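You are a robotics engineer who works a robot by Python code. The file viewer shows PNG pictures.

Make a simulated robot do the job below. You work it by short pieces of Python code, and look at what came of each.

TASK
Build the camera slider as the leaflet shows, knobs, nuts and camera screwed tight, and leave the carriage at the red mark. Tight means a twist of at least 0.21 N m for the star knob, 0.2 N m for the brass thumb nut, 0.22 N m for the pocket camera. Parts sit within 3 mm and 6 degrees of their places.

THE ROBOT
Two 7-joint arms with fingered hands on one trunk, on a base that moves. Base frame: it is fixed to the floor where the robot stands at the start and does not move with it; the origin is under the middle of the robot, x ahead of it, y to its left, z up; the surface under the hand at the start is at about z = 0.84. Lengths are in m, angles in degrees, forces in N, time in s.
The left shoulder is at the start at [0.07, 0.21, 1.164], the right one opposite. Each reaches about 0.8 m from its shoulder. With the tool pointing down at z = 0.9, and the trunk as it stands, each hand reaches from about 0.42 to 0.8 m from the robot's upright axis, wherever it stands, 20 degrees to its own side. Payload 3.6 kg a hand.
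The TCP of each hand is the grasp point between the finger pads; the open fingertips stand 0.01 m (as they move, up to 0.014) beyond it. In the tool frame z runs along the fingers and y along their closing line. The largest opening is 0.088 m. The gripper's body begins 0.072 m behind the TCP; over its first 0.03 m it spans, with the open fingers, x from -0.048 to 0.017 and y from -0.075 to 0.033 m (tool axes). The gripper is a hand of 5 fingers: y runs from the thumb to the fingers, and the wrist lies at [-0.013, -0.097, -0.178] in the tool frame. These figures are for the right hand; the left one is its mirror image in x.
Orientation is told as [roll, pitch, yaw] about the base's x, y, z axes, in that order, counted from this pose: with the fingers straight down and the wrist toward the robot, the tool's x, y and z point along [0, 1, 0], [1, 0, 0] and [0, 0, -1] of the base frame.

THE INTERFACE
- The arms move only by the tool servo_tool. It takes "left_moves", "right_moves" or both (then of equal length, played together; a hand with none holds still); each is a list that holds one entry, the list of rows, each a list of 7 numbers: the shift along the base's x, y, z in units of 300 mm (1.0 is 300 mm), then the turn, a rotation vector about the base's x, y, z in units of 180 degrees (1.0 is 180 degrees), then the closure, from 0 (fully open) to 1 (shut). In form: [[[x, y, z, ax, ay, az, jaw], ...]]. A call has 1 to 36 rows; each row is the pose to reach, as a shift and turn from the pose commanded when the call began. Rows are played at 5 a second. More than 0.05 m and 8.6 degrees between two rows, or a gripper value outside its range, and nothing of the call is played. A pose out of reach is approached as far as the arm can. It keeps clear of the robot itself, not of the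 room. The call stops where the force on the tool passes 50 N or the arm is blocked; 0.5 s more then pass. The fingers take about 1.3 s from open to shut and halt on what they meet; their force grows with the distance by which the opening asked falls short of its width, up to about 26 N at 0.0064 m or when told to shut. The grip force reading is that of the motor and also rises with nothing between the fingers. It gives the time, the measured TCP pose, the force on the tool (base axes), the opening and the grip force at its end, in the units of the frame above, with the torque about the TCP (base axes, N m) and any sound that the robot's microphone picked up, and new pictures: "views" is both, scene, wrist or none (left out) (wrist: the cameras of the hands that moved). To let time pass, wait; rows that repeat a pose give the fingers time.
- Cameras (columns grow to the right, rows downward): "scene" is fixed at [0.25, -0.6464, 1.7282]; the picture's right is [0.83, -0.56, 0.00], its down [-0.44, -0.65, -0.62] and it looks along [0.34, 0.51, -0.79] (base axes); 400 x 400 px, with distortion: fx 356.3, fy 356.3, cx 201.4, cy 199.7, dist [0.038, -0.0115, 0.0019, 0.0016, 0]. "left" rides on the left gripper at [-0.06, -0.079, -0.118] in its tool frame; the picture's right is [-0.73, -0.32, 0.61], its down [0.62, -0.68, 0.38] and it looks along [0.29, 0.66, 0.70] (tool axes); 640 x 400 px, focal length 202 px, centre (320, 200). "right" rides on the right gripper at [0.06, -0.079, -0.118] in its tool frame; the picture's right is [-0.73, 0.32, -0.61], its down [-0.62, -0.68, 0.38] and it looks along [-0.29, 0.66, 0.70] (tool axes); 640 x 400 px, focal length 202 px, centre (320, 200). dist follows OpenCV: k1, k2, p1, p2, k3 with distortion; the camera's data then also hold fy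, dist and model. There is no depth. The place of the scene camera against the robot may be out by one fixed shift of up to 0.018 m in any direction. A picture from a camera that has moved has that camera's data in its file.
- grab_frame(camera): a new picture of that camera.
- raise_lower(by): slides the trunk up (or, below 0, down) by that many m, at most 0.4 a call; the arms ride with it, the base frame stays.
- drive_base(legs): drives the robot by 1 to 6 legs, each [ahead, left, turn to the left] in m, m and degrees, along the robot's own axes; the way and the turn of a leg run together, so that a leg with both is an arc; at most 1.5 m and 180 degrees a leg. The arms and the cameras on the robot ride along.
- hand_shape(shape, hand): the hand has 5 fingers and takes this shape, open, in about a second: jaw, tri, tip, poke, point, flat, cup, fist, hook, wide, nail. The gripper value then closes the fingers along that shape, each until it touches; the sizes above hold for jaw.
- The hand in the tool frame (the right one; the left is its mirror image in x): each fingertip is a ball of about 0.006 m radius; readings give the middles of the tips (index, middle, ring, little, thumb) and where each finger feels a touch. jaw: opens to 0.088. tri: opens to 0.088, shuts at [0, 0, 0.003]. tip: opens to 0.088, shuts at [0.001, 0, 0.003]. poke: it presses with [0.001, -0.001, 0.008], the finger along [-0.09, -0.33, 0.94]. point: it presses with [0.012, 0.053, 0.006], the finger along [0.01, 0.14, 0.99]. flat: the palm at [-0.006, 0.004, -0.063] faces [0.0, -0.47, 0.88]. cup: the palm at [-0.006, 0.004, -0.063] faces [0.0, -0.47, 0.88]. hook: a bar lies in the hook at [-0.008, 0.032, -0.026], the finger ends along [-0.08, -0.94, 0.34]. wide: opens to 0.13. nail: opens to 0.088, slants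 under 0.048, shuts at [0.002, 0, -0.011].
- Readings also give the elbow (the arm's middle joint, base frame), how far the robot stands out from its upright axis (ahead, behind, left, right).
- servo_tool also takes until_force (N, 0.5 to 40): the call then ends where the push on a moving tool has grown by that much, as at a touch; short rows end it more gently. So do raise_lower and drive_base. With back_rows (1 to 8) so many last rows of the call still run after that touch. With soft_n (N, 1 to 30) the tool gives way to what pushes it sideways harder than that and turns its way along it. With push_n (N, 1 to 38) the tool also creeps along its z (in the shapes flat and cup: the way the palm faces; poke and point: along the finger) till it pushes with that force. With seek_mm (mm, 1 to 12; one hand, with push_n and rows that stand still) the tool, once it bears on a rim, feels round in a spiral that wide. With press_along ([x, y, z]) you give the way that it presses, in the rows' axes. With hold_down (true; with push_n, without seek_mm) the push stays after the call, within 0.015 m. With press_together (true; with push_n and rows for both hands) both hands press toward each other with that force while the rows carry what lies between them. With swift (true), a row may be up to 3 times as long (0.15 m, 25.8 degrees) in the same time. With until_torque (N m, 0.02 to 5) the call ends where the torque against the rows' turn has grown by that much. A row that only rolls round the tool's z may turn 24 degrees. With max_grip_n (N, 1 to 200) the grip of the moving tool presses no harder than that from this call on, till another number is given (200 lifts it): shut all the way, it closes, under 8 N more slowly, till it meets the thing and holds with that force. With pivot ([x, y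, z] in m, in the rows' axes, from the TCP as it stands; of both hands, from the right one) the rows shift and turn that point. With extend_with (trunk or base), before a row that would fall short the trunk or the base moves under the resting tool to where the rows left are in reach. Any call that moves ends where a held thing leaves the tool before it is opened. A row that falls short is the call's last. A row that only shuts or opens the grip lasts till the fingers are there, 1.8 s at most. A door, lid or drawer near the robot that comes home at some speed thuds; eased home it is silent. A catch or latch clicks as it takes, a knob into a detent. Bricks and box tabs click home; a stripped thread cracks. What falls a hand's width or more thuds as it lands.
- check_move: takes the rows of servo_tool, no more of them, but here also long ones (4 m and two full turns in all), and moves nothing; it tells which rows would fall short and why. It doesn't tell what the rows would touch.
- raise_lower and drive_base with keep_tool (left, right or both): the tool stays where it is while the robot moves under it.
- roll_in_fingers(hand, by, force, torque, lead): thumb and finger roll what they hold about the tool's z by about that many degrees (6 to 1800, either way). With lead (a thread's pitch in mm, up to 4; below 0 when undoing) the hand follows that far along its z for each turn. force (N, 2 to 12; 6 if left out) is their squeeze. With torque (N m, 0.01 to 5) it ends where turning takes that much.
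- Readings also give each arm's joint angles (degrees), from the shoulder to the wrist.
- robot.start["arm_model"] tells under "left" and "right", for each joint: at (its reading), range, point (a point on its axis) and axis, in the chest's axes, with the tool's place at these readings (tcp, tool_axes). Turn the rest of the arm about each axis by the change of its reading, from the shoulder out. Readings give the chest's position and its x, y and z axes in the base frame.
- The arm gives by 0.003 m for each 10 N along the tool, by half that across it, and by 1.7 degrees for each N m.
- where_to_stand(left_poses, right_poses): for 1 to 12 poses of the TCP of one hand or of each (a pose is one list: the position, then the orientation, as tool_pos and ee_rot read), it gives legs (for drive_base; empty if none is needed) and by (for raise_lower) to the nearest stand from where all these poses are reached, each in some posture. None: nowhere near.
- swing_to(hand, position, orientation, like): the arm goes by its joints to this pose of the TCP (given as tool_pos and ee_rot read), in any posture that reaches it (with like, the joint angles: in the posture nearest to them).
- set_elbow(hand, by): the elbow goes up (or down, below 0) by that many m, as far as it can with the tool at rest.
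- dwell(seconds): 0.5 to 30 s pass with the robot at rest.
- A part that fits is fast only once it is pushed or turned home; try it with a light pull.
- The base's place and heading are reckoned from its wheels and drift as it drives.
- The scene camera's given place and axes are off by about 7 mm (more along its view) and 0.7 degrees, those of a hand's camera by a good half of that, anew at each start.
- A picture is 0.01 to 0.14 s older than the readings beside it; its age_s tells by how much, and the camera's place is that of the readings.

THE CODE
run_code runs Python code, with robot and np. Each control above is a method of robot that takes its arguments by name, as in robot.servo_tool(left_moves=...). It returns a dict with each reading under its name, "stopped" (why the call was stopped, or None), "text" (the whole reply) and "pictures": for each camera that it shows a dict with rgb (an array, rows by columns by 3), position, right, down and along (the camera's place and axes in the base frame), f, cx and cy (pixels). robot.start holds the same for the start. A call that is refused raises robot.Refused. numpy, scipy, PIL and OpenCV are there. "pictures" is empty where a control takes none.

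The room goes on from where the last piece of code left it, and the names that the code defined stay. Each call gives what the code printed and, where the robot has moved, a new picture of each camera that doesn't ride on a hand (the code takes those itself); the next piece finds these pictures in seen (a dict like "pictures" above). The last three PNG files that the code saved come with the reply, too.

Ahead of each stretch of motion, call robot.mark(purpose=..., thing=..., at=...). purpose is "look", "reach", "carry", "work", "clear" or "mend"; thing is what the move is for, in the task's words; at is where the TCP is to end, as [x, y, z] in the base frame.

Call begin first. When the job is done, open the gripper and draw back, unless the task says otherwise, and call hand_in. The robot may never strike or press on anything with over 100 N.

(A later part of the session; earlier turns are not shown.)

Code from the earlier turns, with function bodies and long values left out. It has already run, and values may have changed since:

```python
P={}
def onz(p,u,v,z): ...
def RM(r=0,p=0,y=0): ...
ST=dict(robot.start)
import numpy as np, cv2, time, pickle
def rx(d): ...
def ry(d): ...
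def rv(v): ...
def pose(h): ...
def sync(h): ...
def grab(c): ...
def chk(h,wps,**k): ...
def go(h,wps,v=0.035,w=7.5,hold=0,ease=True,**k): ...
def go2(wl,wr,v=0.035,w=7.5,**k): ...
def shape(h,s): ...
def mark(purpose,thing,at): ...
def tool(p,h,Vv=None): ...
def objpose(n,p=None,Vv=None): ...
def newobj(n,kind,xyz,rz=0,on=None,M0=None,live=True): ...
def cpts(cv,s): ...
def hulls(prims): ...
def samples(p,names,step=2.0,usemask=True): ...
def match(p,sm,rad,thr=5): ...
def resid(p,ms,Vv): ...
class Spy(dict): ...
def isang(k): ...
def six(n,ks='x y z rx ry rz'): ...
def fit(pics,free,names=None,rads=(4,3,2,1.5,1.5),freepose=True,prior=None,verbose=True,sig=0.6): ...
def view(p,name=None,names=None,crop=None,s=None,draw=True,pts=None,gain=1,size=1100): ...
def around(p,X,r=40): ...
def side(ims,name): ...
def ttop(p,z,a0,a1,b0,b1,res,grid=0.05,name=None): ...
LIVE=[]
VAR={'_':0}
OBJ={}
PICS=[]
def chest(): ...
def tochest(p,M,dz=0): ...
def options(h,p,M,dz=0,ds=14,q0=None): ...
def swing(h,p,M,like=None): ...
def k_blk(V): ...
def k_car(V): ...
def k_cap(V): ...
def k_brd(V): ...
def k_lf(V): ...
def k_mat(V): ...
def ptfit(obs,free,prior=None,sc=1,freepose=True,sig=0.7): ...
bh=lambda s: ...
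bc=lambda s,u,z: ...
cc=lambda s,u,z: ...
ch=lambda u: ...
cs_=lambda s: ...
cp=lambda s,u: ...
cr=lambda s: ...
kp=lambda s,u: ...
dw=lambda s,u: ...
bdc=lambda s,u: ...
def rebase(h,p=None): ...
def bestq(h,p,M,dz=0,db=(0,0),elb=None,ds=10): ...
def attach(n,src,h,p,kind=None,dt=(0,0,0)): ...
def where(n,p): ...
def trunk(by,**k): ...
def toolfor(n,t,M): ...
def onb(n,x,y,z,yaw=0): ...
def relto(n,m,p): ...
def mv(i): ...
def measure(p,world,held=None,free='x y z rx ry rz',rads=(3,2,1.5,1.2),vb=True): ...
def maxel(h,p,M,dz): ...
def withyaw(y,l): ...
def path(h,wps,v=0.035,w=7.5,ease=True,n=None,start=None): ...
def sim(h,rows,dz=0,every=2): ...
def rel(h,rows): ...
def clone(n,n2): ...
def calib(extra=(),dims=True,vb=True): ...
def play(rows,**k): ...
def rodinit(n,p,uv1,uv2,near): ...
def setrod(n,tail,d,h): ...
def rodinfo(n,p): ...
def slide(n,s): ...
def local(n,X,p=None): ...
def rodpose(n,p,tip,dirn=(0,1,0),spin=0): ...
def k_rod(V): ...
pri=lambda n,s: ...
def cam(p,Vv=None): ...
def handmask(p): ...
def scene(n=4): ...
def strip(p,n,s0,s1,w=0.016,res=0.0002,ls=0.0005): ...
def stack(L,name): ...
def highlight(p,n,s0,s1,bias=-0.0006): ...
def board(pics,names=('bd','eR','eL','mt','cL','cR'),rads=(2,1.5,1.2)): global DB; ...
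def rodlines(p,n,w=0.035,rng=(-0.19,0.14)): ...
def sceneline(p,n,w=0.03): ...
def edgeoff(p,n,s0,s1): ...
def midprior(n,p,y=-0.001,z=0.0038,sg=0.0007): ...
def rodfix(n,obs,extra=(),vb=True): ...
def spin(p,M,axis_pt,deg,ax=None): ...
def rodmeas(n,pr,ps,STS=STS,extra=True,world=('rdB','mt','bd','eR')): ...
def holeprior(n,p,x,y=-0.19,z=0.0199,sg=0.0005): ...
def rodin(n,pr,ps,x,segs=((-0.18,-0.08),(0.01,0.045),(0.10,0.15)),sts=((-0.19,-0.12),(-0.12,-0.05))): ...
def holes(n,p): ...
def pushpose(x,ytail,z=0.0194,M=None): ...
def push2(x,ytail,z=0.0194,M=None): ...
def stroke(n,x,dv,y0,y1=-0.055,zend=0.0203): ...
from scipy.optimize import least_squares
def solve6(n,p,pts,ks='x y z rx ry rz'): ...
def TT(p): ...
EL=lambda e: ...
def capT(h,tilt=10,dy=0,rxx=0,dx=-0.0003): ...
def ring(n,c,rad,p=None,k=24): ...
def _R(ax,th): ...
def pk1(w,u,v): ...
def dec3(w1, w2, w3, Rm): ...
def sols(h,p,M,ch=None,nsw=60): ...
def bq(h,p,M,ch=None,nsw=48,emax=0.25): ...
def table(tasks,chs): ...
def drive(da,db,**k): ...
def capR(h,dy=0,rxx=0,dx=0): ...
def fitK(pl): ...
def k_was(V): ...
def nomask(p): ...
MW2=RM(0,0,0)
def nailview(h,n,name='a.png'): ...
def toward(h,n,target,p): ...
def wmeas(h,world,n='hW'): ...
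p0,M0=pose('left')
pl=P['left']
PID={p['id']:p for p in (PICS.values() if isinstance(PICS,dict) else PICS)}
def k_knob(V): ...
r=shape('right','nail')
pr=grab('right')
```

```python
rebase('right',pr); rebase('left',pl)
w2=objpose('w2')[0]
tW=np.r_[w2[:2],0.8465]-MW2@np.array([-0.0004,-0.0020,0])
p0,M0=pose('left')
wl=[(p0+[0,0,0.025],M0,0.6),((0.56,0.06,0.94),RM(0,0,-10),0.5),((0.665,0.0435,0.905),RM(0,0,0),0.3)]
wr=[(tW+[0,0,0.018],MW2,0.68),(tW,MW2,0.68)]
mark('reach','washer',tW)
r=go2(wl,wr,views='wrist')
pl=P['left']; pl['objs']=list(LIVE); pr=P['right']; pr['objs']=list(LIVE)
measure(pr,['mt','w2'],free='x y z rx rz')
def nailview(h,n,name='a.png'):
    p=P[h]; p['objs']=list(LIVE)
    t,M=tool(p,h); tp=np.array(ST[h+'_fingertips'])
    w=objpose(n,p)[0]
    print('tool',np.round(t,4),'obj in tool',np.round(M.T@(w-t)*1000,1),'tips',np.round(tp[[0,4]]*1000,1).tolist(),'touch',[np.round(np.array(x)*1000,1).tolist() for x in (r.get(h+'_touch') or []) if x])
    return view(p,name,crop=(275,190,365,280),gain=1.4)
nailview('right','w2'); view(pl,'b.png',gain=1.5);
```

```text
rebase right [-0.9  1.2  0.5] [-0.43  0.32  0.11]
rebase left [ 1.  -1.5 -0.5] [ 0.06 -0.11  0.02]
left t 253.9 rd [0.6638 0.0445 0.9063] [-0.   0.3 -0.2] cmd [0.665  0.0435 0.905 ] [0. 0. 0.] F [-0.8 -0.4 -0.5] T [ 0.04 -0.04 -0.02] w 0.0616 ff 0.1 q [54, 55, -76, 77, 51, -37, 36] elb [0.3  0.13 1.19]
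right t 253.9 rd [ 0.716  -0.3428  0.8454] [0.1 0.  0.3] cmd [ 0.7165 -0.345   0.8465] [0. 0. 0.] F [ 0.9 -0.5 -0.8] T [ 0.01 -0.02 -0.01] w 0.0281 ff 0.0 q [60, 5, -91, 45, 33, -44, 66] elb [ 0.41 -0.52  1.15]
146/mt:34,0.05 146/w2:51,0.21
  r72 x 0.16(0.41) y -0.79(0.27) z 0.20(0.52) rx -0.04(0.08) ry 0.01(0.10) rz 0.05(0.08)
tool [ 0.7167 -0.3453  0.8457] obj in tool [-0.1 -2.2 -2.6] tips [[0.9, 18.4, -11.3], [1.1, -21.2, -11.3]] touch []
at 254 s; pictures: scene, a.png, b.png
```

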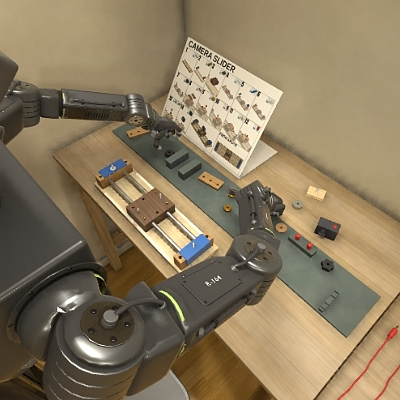

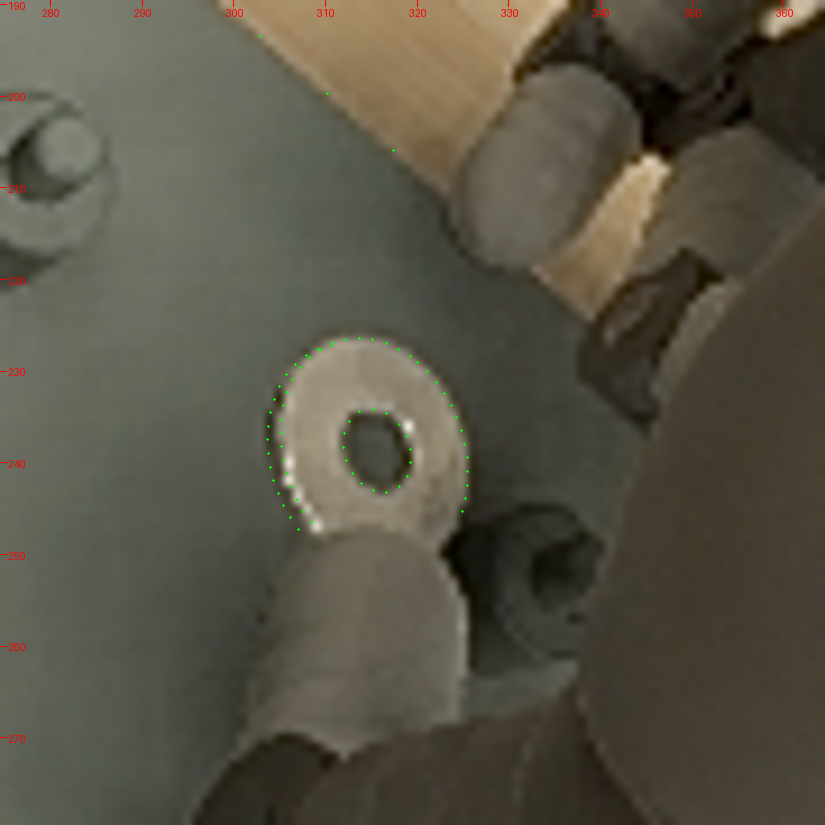

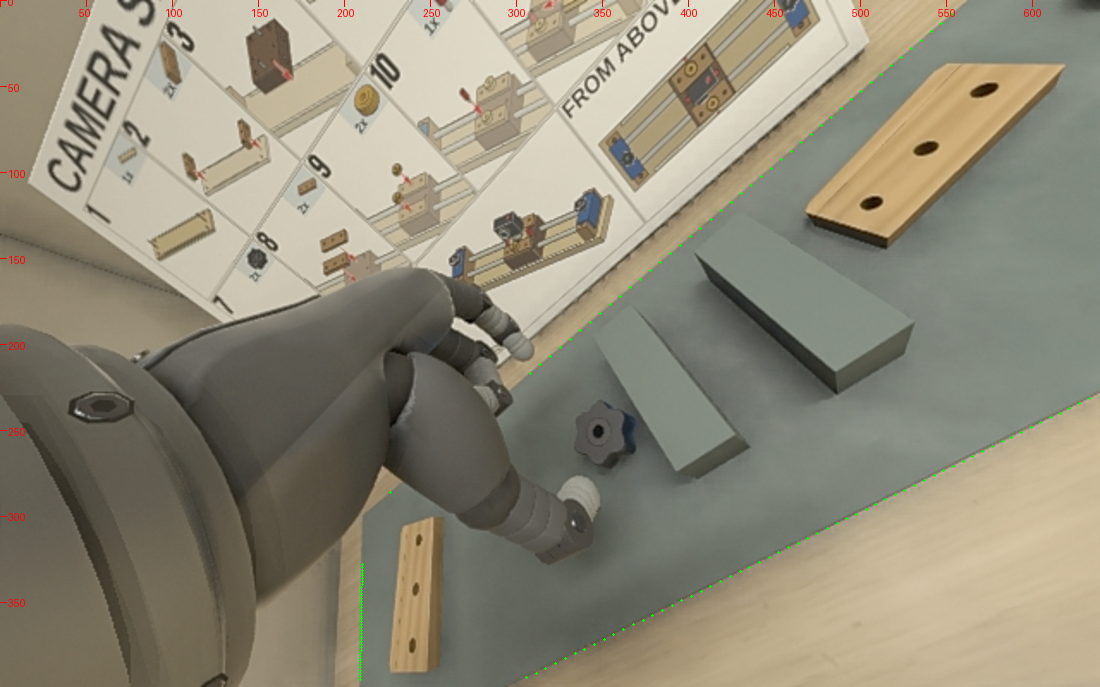

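```python
p0,M0=pose('right')
tg=p0+[0,0.0004,-0.0025]
r=play({'right':[(tg,M0,0.68)]*5+[(tg,M0,1.0)]*2},push_n=3,max_grip_n=5,views='wrist'); sync('right')
pr=P['right']; pr['objs']=list(LIVE)
measure(pr,['mt'],free='x z rx rz')
fit([pr],six('w2','x y'),names=['w2'],rads=(2,1.5,1.2),freepose=False)
nailview('right','w2','a.png')
attach('hW','w2','right',pr)
p0,M0=pose('right')
mark('carry','washer',onb('bd',0,-0.19,0.06)[0])
r=play({'right':[(p0+[0,0.0005*(z>0.005),z],M0,1) for z in (0.004,0.011)]},max_grip_n=3,views='wrist')
pr=P['right']; pr['objs']=list(LIVE)
fit([pr],six('hW','x y'),names=['hW'],rads=(2,1.5,1.2),freepose=False)
nailview('right','hW','b.png');
```

```text
right t 256.5 rd [ 0.7174 -0.3436  0.8405] [0.1 0.  0.2] cmd [ 0.7174 -0.3436  0.8405] [0.1 0.  0.2] F [ 0.7 -0.2  3.2] T [-0.   -0.02 -0.02] w 0.013 ff 5.1 q [59, 4, -91, 42, 33, -43, 65] elb [ 0.41 -0.51  1.15]
  > left_mean force: [0.05, 0.06, 0.04] | right_mean force: [0.7, -0.05, 2.59] | right_touch: [[0.0028, 0.0082, -0.0068], -, -, -, [-0.0013, -0.0099, -0.0047]]
148/mt:33,0.06
  r73 x 0.12(0.56) y 0.00(0.80) z 0.11(0.60) rx -0.04(0.09) ry -0.00(0.10) rz 0.04(0.09)
148/w2:21,0.17
  w2 x 715.57(0.25) y -346.17(0.16)
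tool [ 0.7172 -0.3446  0.8401] obj in tool [-1.5 -1.7 -8.2] tips [[3.0, 10.6, -11.4], [2.4, -13.0, -12.2]] touch [[2.8, 8.2, -6.8], [-1.3, -9.9, -4.7]]
right t 257.5 rd [ 0.7166 -0.3426  0.8516] [0.  0.  0.2] cmd [ 0.7174 -0.3431  0.8515] [0.1 0.  0.2] F [ 0.4 -0.1 -0.8] T [ 0.02 -0.    0.  ] w 0.0121 ff 3.4 q [60, 6, -90, 46, 33, -45, 66] elb [ 0.41 -0.52  1.15]
  > right_touch: [[-0.0007, 0.0065, -0.0055], -, -, -, [-0.001, -0.0098, -0.0051]]
149/hW:24,0.31
  hW x -1.17(0.18) y -1.71(0.30)
tool [ 0.7167 -0.3435  0.8503] obj in tool [-1.2 -1.7 -8.2] tips [[2.1, 10.6, -9.7], [1.4, -14.4, -11.3]] touch [[-0.7, 6.5, -5.5], [-1.0, -9.8, -5.1]]
at 257 s; pictures: scene, a.png, b.png
```

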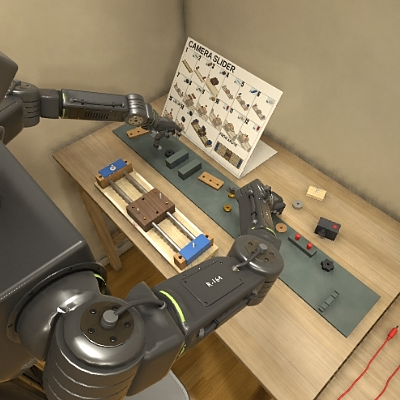

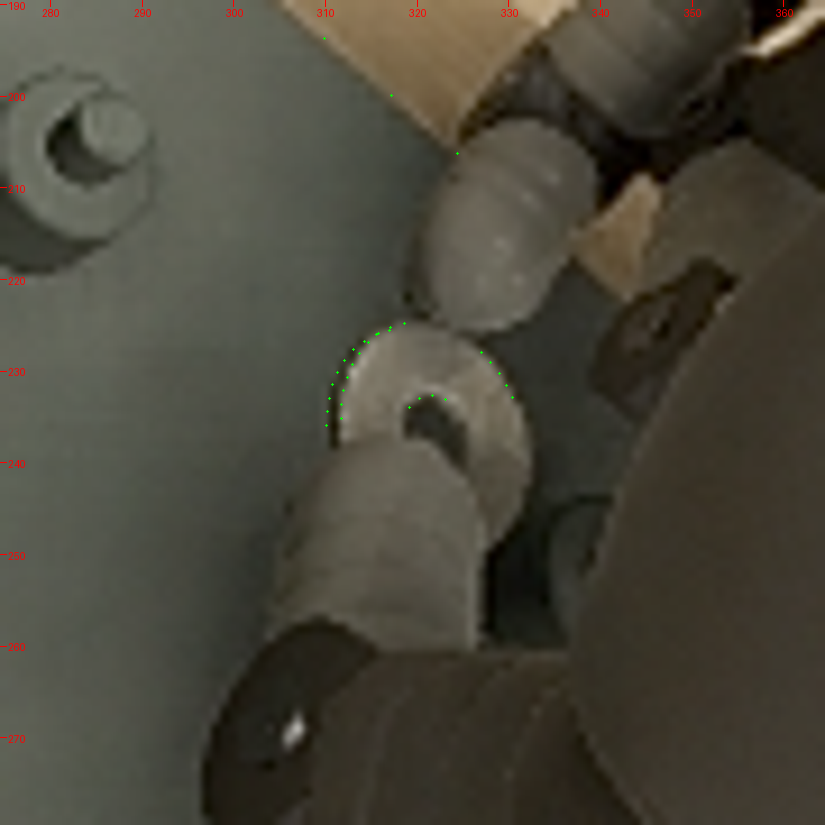

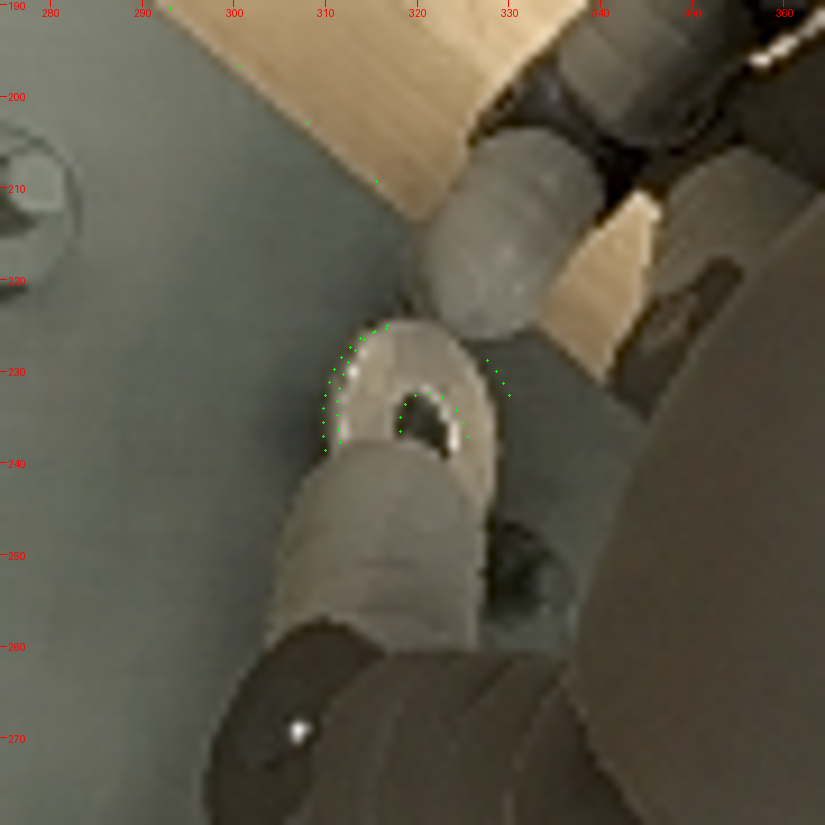

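```python
def circfit(p,h,outer,inner,z0=-0.0063,ro=0.0089,ri=0.00325,x0=(0,-0.002)):
    c=cam(p); t,M=tool(p,h)
    def f(x):
        cen=t+M@np.array([x[0]*1e-3,x[1]*1e-3,z0]); N=M@(rx(x[2])@ry(x[3]))[:,2]
        out=[]
        for pts,rad in ((outer,ro),(inner,ri)):
            for u,v in pts:
                o=np.array(c['position']); d=np.array(c['along'])+np.array(c['right'])*(u-c['cx'])/c['f']+np.array(c['down'])*(v-c['cy'])/c['f']
                X=o+d*((cen-o)@N)/(d@N); out.append((np.linalg.norm(X-cen)-rad)*1000)
        return np.r_[out,x[2]*0.02,x[3]*0.003]
    s=least_squares(f,[x0[0]*1e3,x0[1]*1e3,0,0]); print(np.round(s.x,2),np.round(s.fun,2)); return s.x
view(pr,'a.png',crop=(305,218,335,248),gain=2.2,draw=False,s=30)
view(PID[148] if 148 in PID else [p for p in (PICS.values() if isinstance(PICS,dict) else PICS) if p['id']==148][0],'b.png',crop=(305,218,335,248),gain=2.2,draw=False,s=30);
```

```text
at 257 s; pictures: a.png, b.png
```

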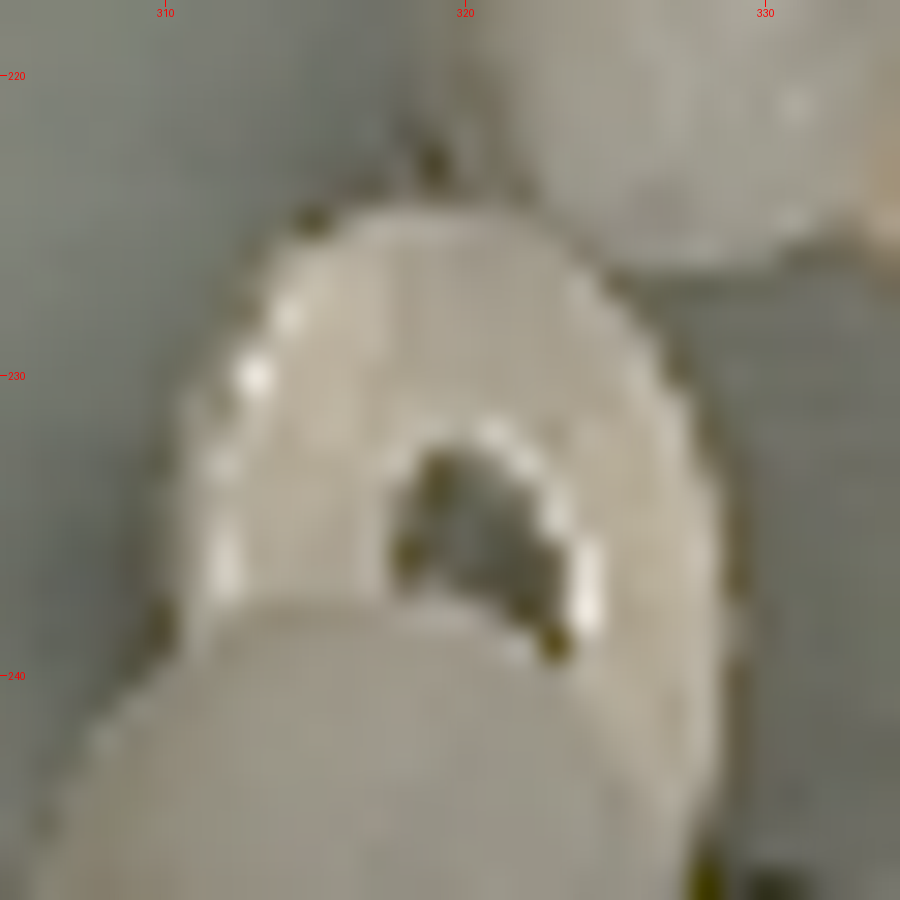

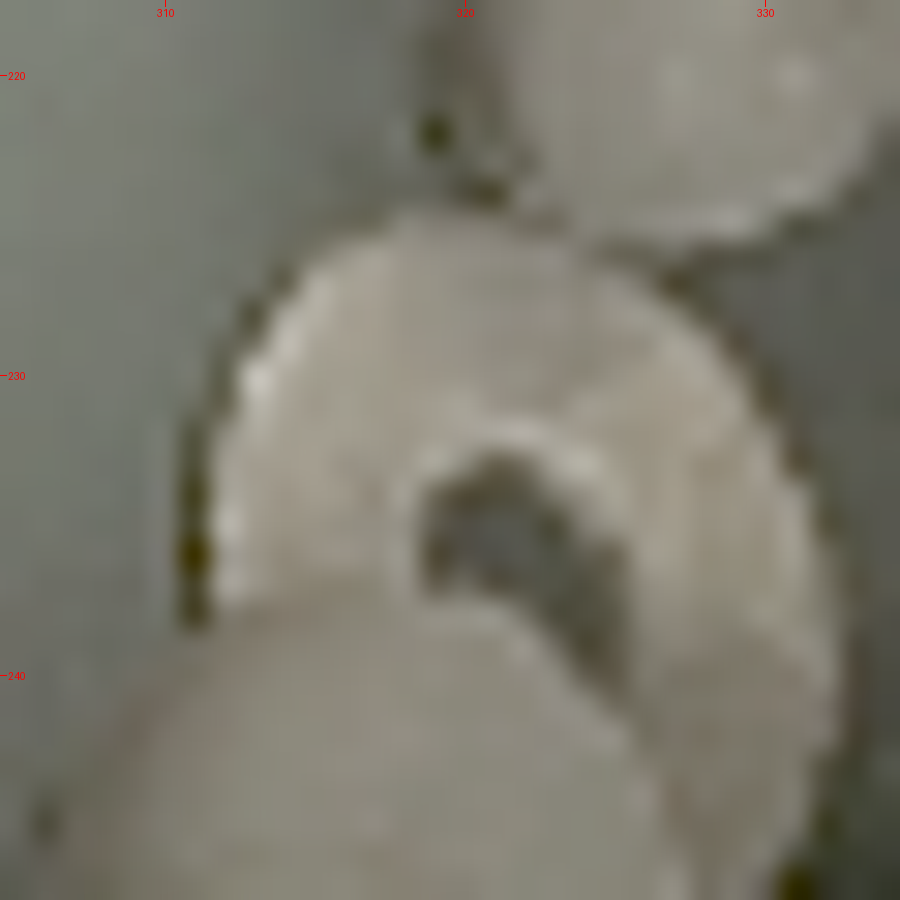

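```python
def pid(i): return [p for p in (PICS.values() if isinstance(PICS,dict) else PICS) if p['id']==i][0]
xa=circfit(pid(148),'right',[(319.5,224.6),(315.5,226.7),(313,230.3),(312.1,235),(325,226.8),(329.3,230.5),(331.7,235.5),(332.4,240.5),(331.2,245.5)],[(318.3,235.3),(321.5,231.9)])
xb=circfit(pr,'right',[(318.5,224.3),(314.3,227.3),(313,230),(312,236.5),(322,224.8),(325.8,228.5),(328.2,233.5),(328.6,240),(328.2,244)],[(317.5,235.5),(320.7,231.8),(324.3,237)])
```

```text
[-2.64  0.11  2.06 -2.65] [ 0.17 -0.28 -0.26 -0.03 -0.27  0.07  0.02  0.02  0.07  0.41  0.34  0.04 -0.01]
[-1.41 -0.79 -0.43 12.37] [-0.08 -0.11 -0.11  0.11 -0.02 -0.16  0.01 -0.29  0.08  0.27  0.25  0.49 -0.01  0.04]
at 257 s; pictures: none, as the robot has not moved
```

```python
measure(pr,['mt'],free='x z rx rz'); rebase('right',pr)
xb=circfit(pr,'right',[(318.5,224.3),(314.3,227.3),(313,230),(312,236.5),(322,224.8),(325.8,228.5),(328.2,233.5),(328.6,240),(328.2,244)],[(317.5,235.5),(320.7,231.8),(324.3,237)],z0=-0.0078)
def seth(n,x,z0):
    OBJ[n]['M0']=rx(x[2])@ry(x[3])@np.diag([1,-1,-1.])
    for k,v in zip(six(n),(x[0]*1e-3,x[1]*1e-3,z0,0,0,0)): VAR[k]=v
seth('hW',xb,-0.0078)
t,M=objpose('hW',pr); print(np.round(M,2))
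offW=np.array([VAR['hW.x'],VAR['hW.y'],VAR['hW.z']])
MR=RM(0,0,52)@ry(-12)
tS=onb('bd',0,-0.19,0.058+0.0018+0.009)[0]-MR@offW
print(bq('right',tS,MR))
p0,M0=pose('right')
wr=[(p0+[-0.002,0.002,0.025],M0,1),((0.67,-0.335,0.915),RM(0,0,10)@ry(-3),1),((0.54,-0.315,0.942),RM(0,0,40)@ry(-10),1),(tS+[0.012,0,0.012],MR,1),(tS,MR,1)]
print(chk('right',wr))
view(pr,'a.png',crop=(305,218,335,248),gain=2.2,s=30);
```

```text
149/mt:36,0.10
  r74 x 0.30(0.53) y 0.00(0.80) z 0.25(0.62) rx -0.05(0.09) ry -0.00(0.10) rz 0.05(0.08)
rebase right [-0.5 -0.4 -1. ] [-0.12  0.01 -0.14]
[-0.63 -1.93 -0.26 13.14] [-0.12 -0.1  -0.1   0.09 -0.07 -0.17  0.04 -0.28  0.04  0.29  0.29  0.51 -0.01  0.04]
[[-0.   -1.   -0.  ]
 [ 0.97 -0.   -0.23]
 [ 0.23 -0.    0.97]]
(23, [75, 26, -118, 118, 18, -58, 66], [0.42, -0.63, 1.22])
every row is in reach
right fingertips at the last pose, as now bent (base frame): [[0.509, -0.222, 0.933], [0.503, -0.235, 0.97], [0.513, -0.243, 0.979], [0.52, -0.248, 0.986], [0.496, -0.244, 0.934]]
at 257 s; pictures: scene, a.png
```

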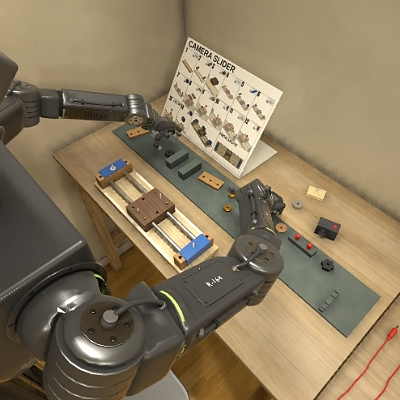

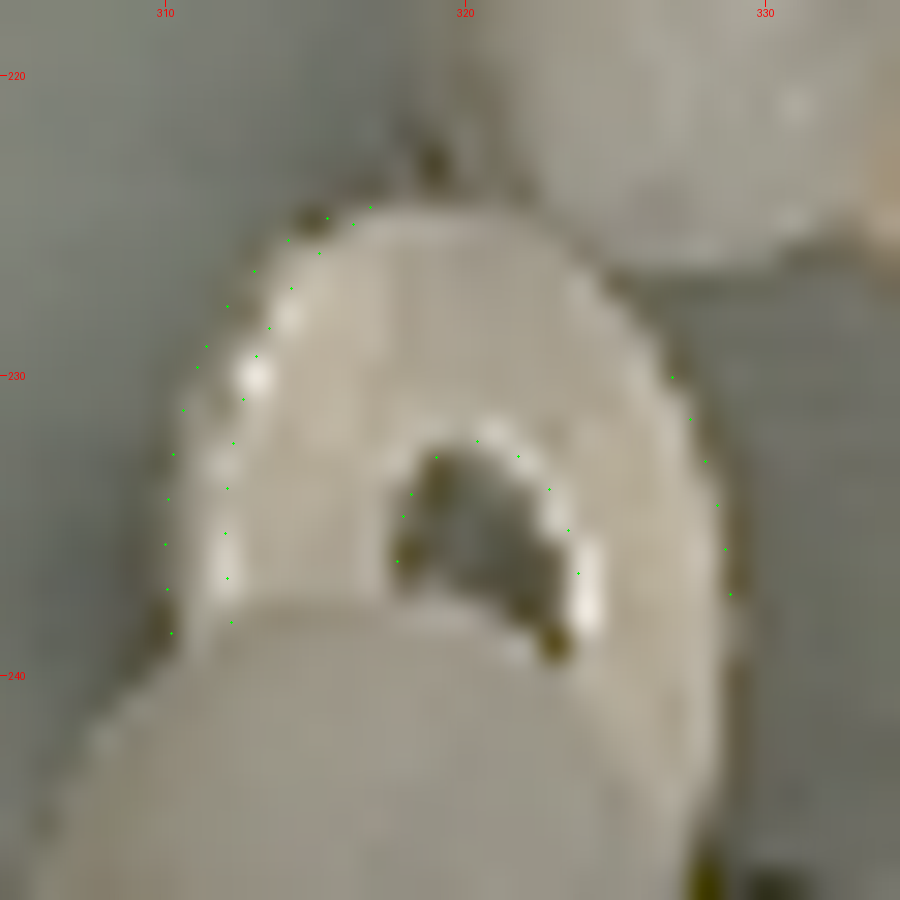

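```python
mark('carry','washer',tS)
r=go('right',wr,v=0.028,views='wrist')
print(r['stopped'])
pr=P['right']; pr['objs']=list(LIVE)
if not r['stopped']:
    measure(pr,['bd','eR','mt','cc'])
    relto('hW','bd',pr)
view(pr,'a.png'); nailview('right','hW','b.png'); view(pr,'c.png',crop=(305,218,335,248),gain=1.3,s=30);
```

```text
right t 260.4 rd [ 0.4671 -0.3048  0.9252] [-11.9  -0.1  52.3] cmd [ 0.4681 -0.3057  0.9225] [-12.   0.  52.] F [-0.2 -0.3  0.6] T [0.02 0.01 0.01] w 0.0121 ff 3.1 q [64, 30, -105, 119, 18, -62, 53] elb [ 0.39 -0.65  1.18]
  > right_touch: [[-0.0003, 0.0076, -0.0044], -, -, -, [-0.0014, -0.01, -0.0052]]
None
150/bd:150,0.37 150/cc:354,0.22 150/eR:117,0.29 150/mt:83,0.37
  r75 x 0.28(0.09) y -0.59(0.07) z -1.65(0.16) rx 0.00(0.04) ry -0.15(0.05) rz 0.09(0.03)
hW in bd [  -0.62 -190.07   69.69] [ -0.48  -1.19 142.03]
tool [ 0.4675 -0.3057  0.9234] obj in tool [-0.6 -1.9 -7.8] tips [[2.1, 10.6, -9.7], [1.6, -14.1, -12.3]] touch [[-0.3, 7.6, -4.4], [-1.4, -10.0, -5.2]]
at 260 s; pictures: scene, a.png, b.png, c.png
```

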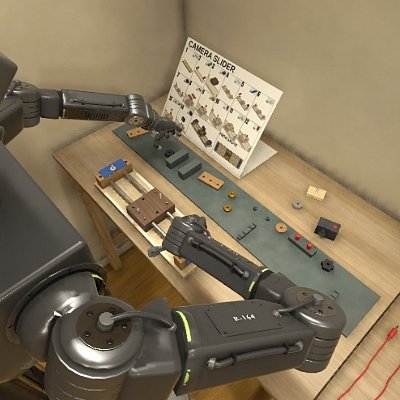

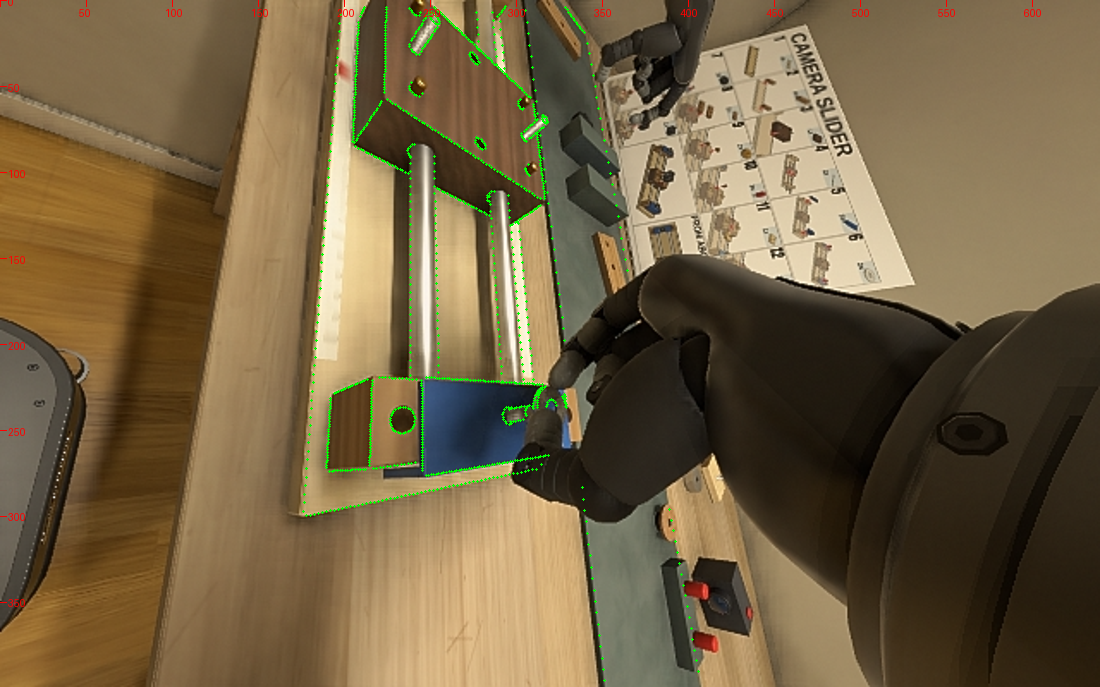

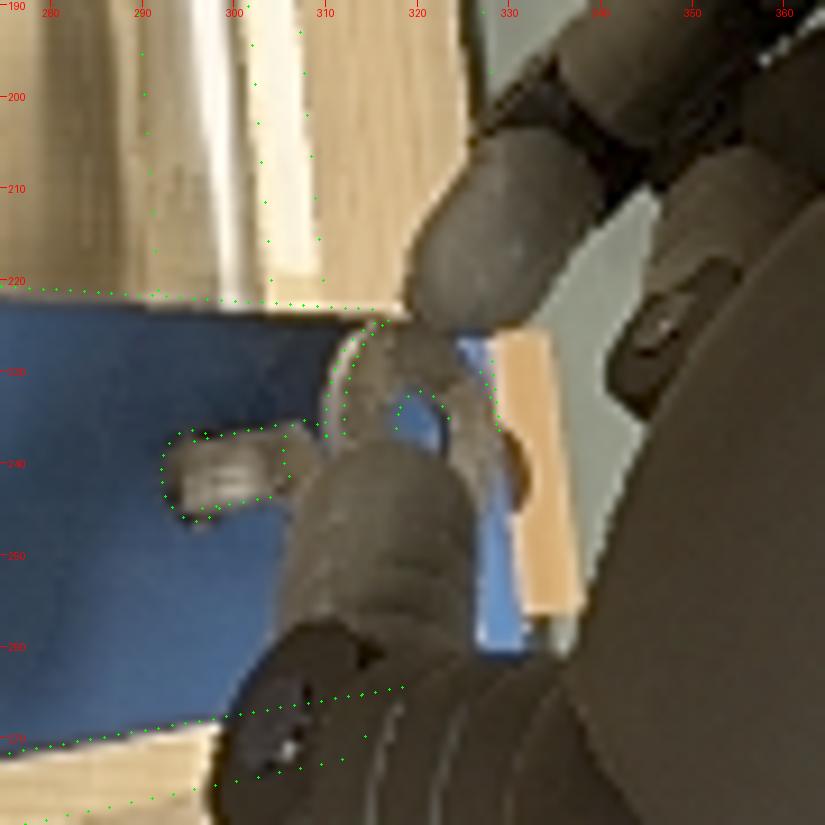

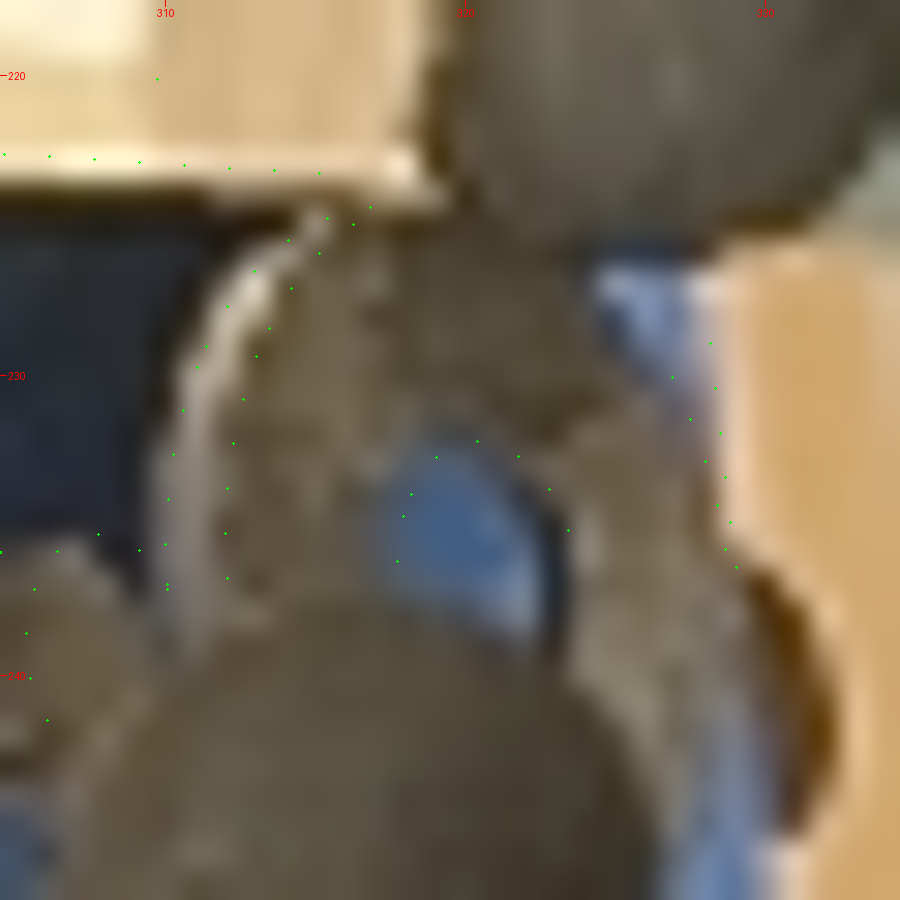

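```python
view(pr,'a.png',crop=(205,210,275,285),gain=1.3)
p0,M0=pose('right')
r=go('right',[(p0+[0.0006,-0.0004,-0.0035],M0,1),(p0+[0.0006,-0.0004,-0.0078],M0,1)],v=0.004,until_force=2,views='wrist')
pr=P['right']; pr['objs']=list(LIVE)
measure(pr,['bd','eR','mt','cc'],vb=False); relto('hW','bd',pr)
nailview('right','hW','b.png'); view(pr,'c.png',crop=(305,218,335,248),gain=1.6,s=30,pts=ring('bd',(0,-0.19,0.058),0.0022));
```

```text
right t 261.6 rd [ 0.4677 -0.3046  0.9164] [-11.8   0.   52.3] cmd [ 0.4687 -0.3061  0.9147] [-12.   0.  52.] F [-0.4 -0.2  0.2] T [-0.02  0.   -0.01] w 0.0121 ff 2.8 q [64, 30, -106, 118, 17, -60, 54] elb [ 0.39 -0.65  1.18]
  > right_touch: [[-0.0017, 0.0069, -0.0053], -, -, -, [-0.0008, -0.0104, -0.0047]]
hW in bd [   0.5  -190.17   61.57] [ -0.44  -1.37 141.99]
tool [ 0.4686 -0.3058  0.9152] obj in tool [-0.6 -1.9 -7.8] tips [[2.1, 10.6, -9.7], [1.6, -14.1, -12.3]] touch [[-1.7, 6.9, -5.3], [-0.8, -10.4, -4.7]]
at 262 s; pictures: scene, a.png, b.png, c.png
```

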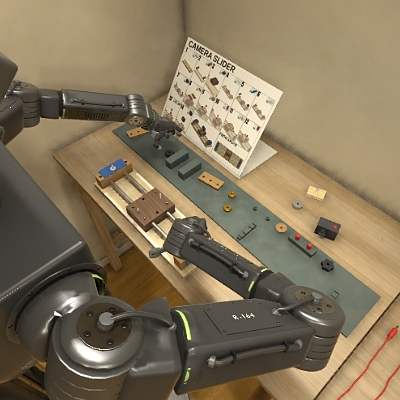

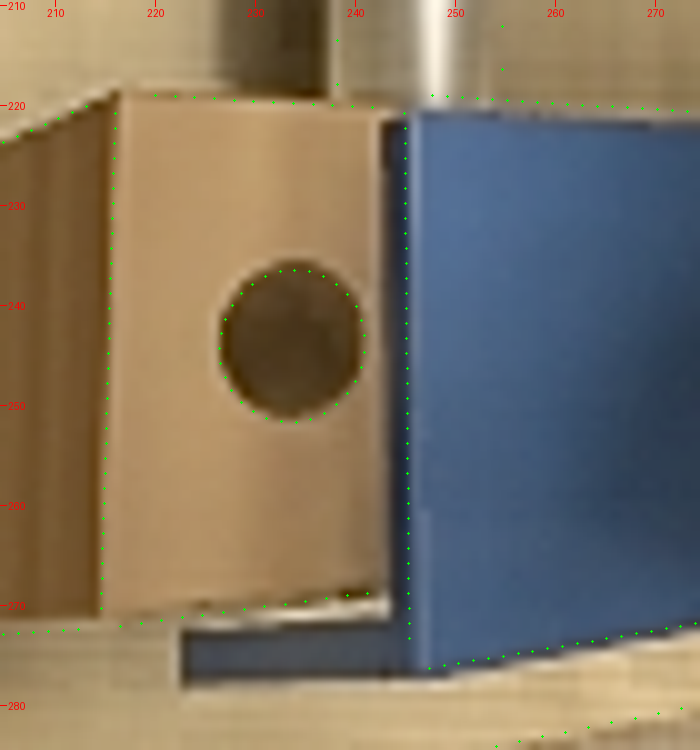

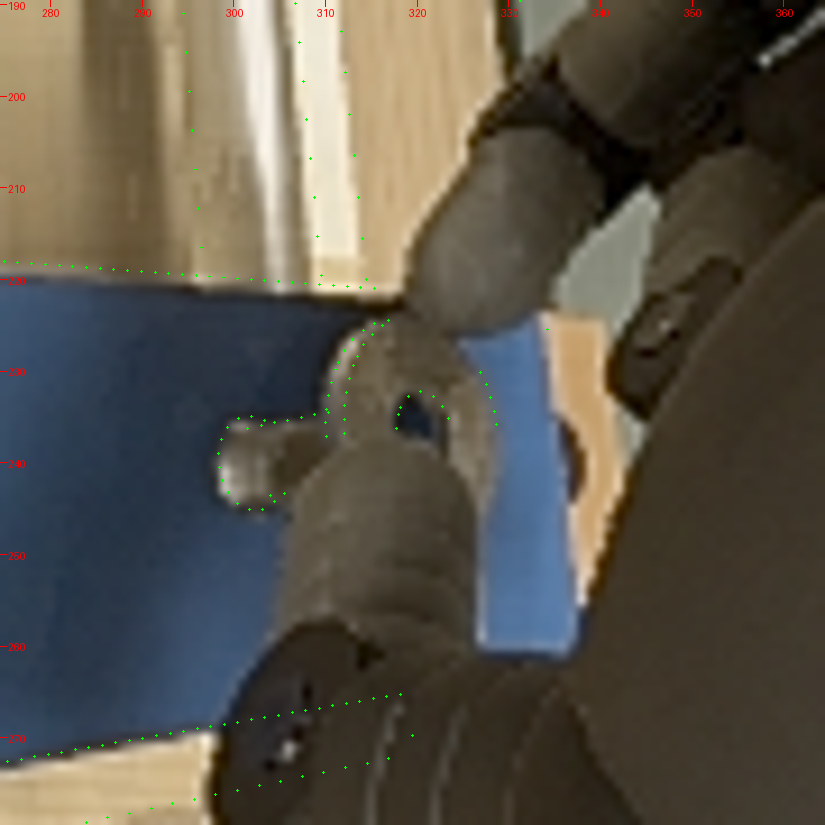

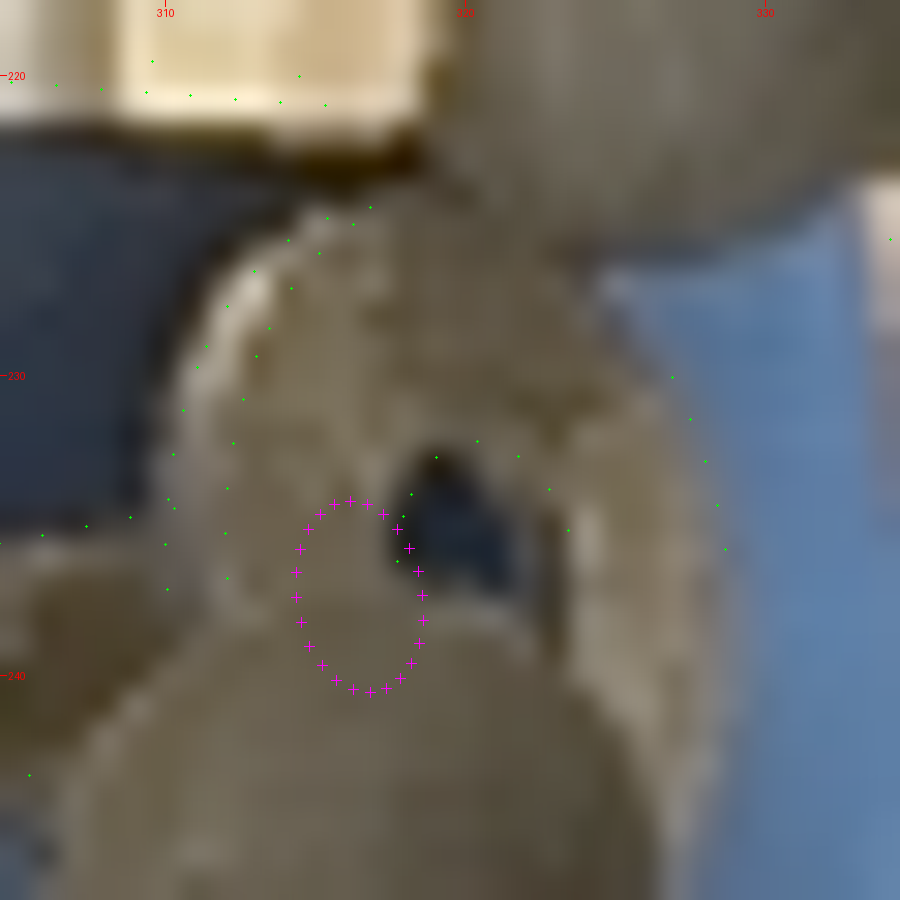

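```python
p0,M0=pose('right')
r=go('right',[(p0+[-0.0003,-0.0003,-0.001],M0,1),(p0+[-0.0003,-0.0003,-0.010],M0,1)],v=0.002,until_force=2,views='wrist',ease=False)
print(r['stopped'])
pr=P['right']; pr['objs']=list(LIVE)
measure(pr,['bd','eR','mt','cc'],vb=False); relto('hW','bd',pr)
nailview('right','hW','b.png');
```

```text
right t 262.9 rd [ 0.4672 -0.3052  0.9132] [-11.8   0.   52.3] cmd [ 0.4672 -0.3052  0.9132] [-11.8   0.   52.3] F [-0.7 -1.1 -0.4] T [-0.01 -0.01  0.  ] w 0.0101 ff 3.2 q [63, 30, -106, 118, 17, -60, 54] elb [ 0.39 -0.65  1.17]
STOPPED: stopped in row 4 (right hand): the force on the tool changed by as much as was asked; the commanded pose now lies on the row's line, as far along as the tool got
  > right_touch: [-, -, -, -, [0.0019, -0.0076, -0.0096]] | stopped in row 4 (right hand): the force on the tool changed by as much as was asked; the commanded pose now lies on the row's line, as far along as the tool got
stopped in row 4 (right hand): the force on the tool changed by as much as was asked; the commanded pose now lies on the row's line, as far along as the tool got
hW in bd [  -0.27 -190.82   58.37] [ -0.45  -1.32 141.99]
tool [ 0.4678 -0.3064  0.912 ] obj in tool [-0.6 -1.9 -7.8] tips [[3.7, 9.2, -11.8], [1.7, -12.3, -11.5]] touch [[1.9, -7.6, -9.6]]
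at 263 s; pictures: scene, b.png
```

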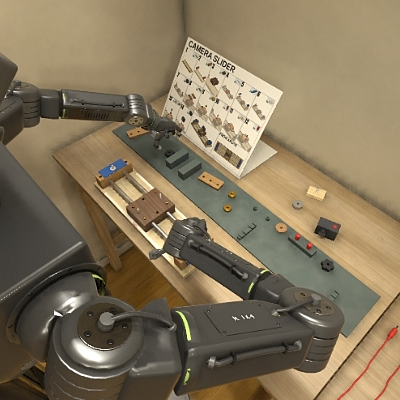

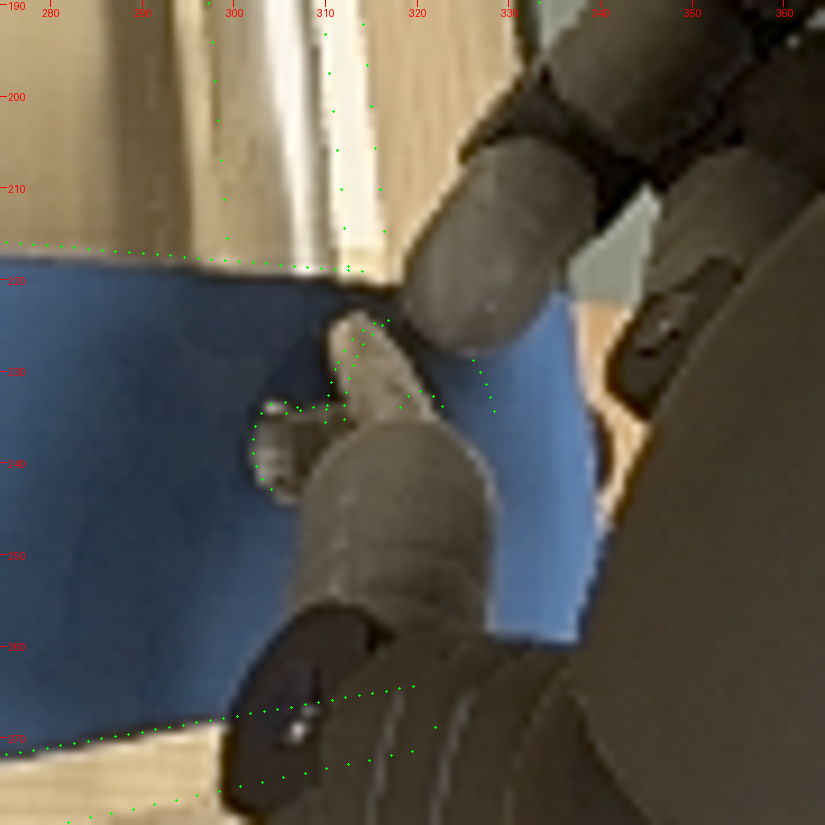

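```python
ims=[grab('right') for i in range(3)]
pa=dict(ims[-1]); pa['rgb']=np.mean([i['rgb'].astype(float) for i in ims],0).astype(np.uint8); pa['objs']=list(LIVE)
pts=np.vstack([ring('bd',(0,-0.19,0.058),0.0022),ring('bd',(0,-0.19,0.0565),0.003)])
view(pa,'a.png',crop=(298,215,333,250),gain=2.5,s=28,draw=False)
view(pa,'b.png',crop=(298,215,333,250),gain=2.5,s=28,draw=False,pts=pts)
ps=scene(); view(ps,'c.png',crop=(160,210,220,270),draw=False,pts=pts[:1],gain=1.5)
print(r['right_fingertips'])
```

```text
[[0.0037, 0.0092, -0.0118], [-0.0073, -0.0025, -0.0449], [-0.0209, -0.0044, -0.0509], [-0.0316, -0.0064, -0.0556], [0.0017, -0.0123, -0.0115]]
at 264 s; pictures: a.png, b.png, c.png
```

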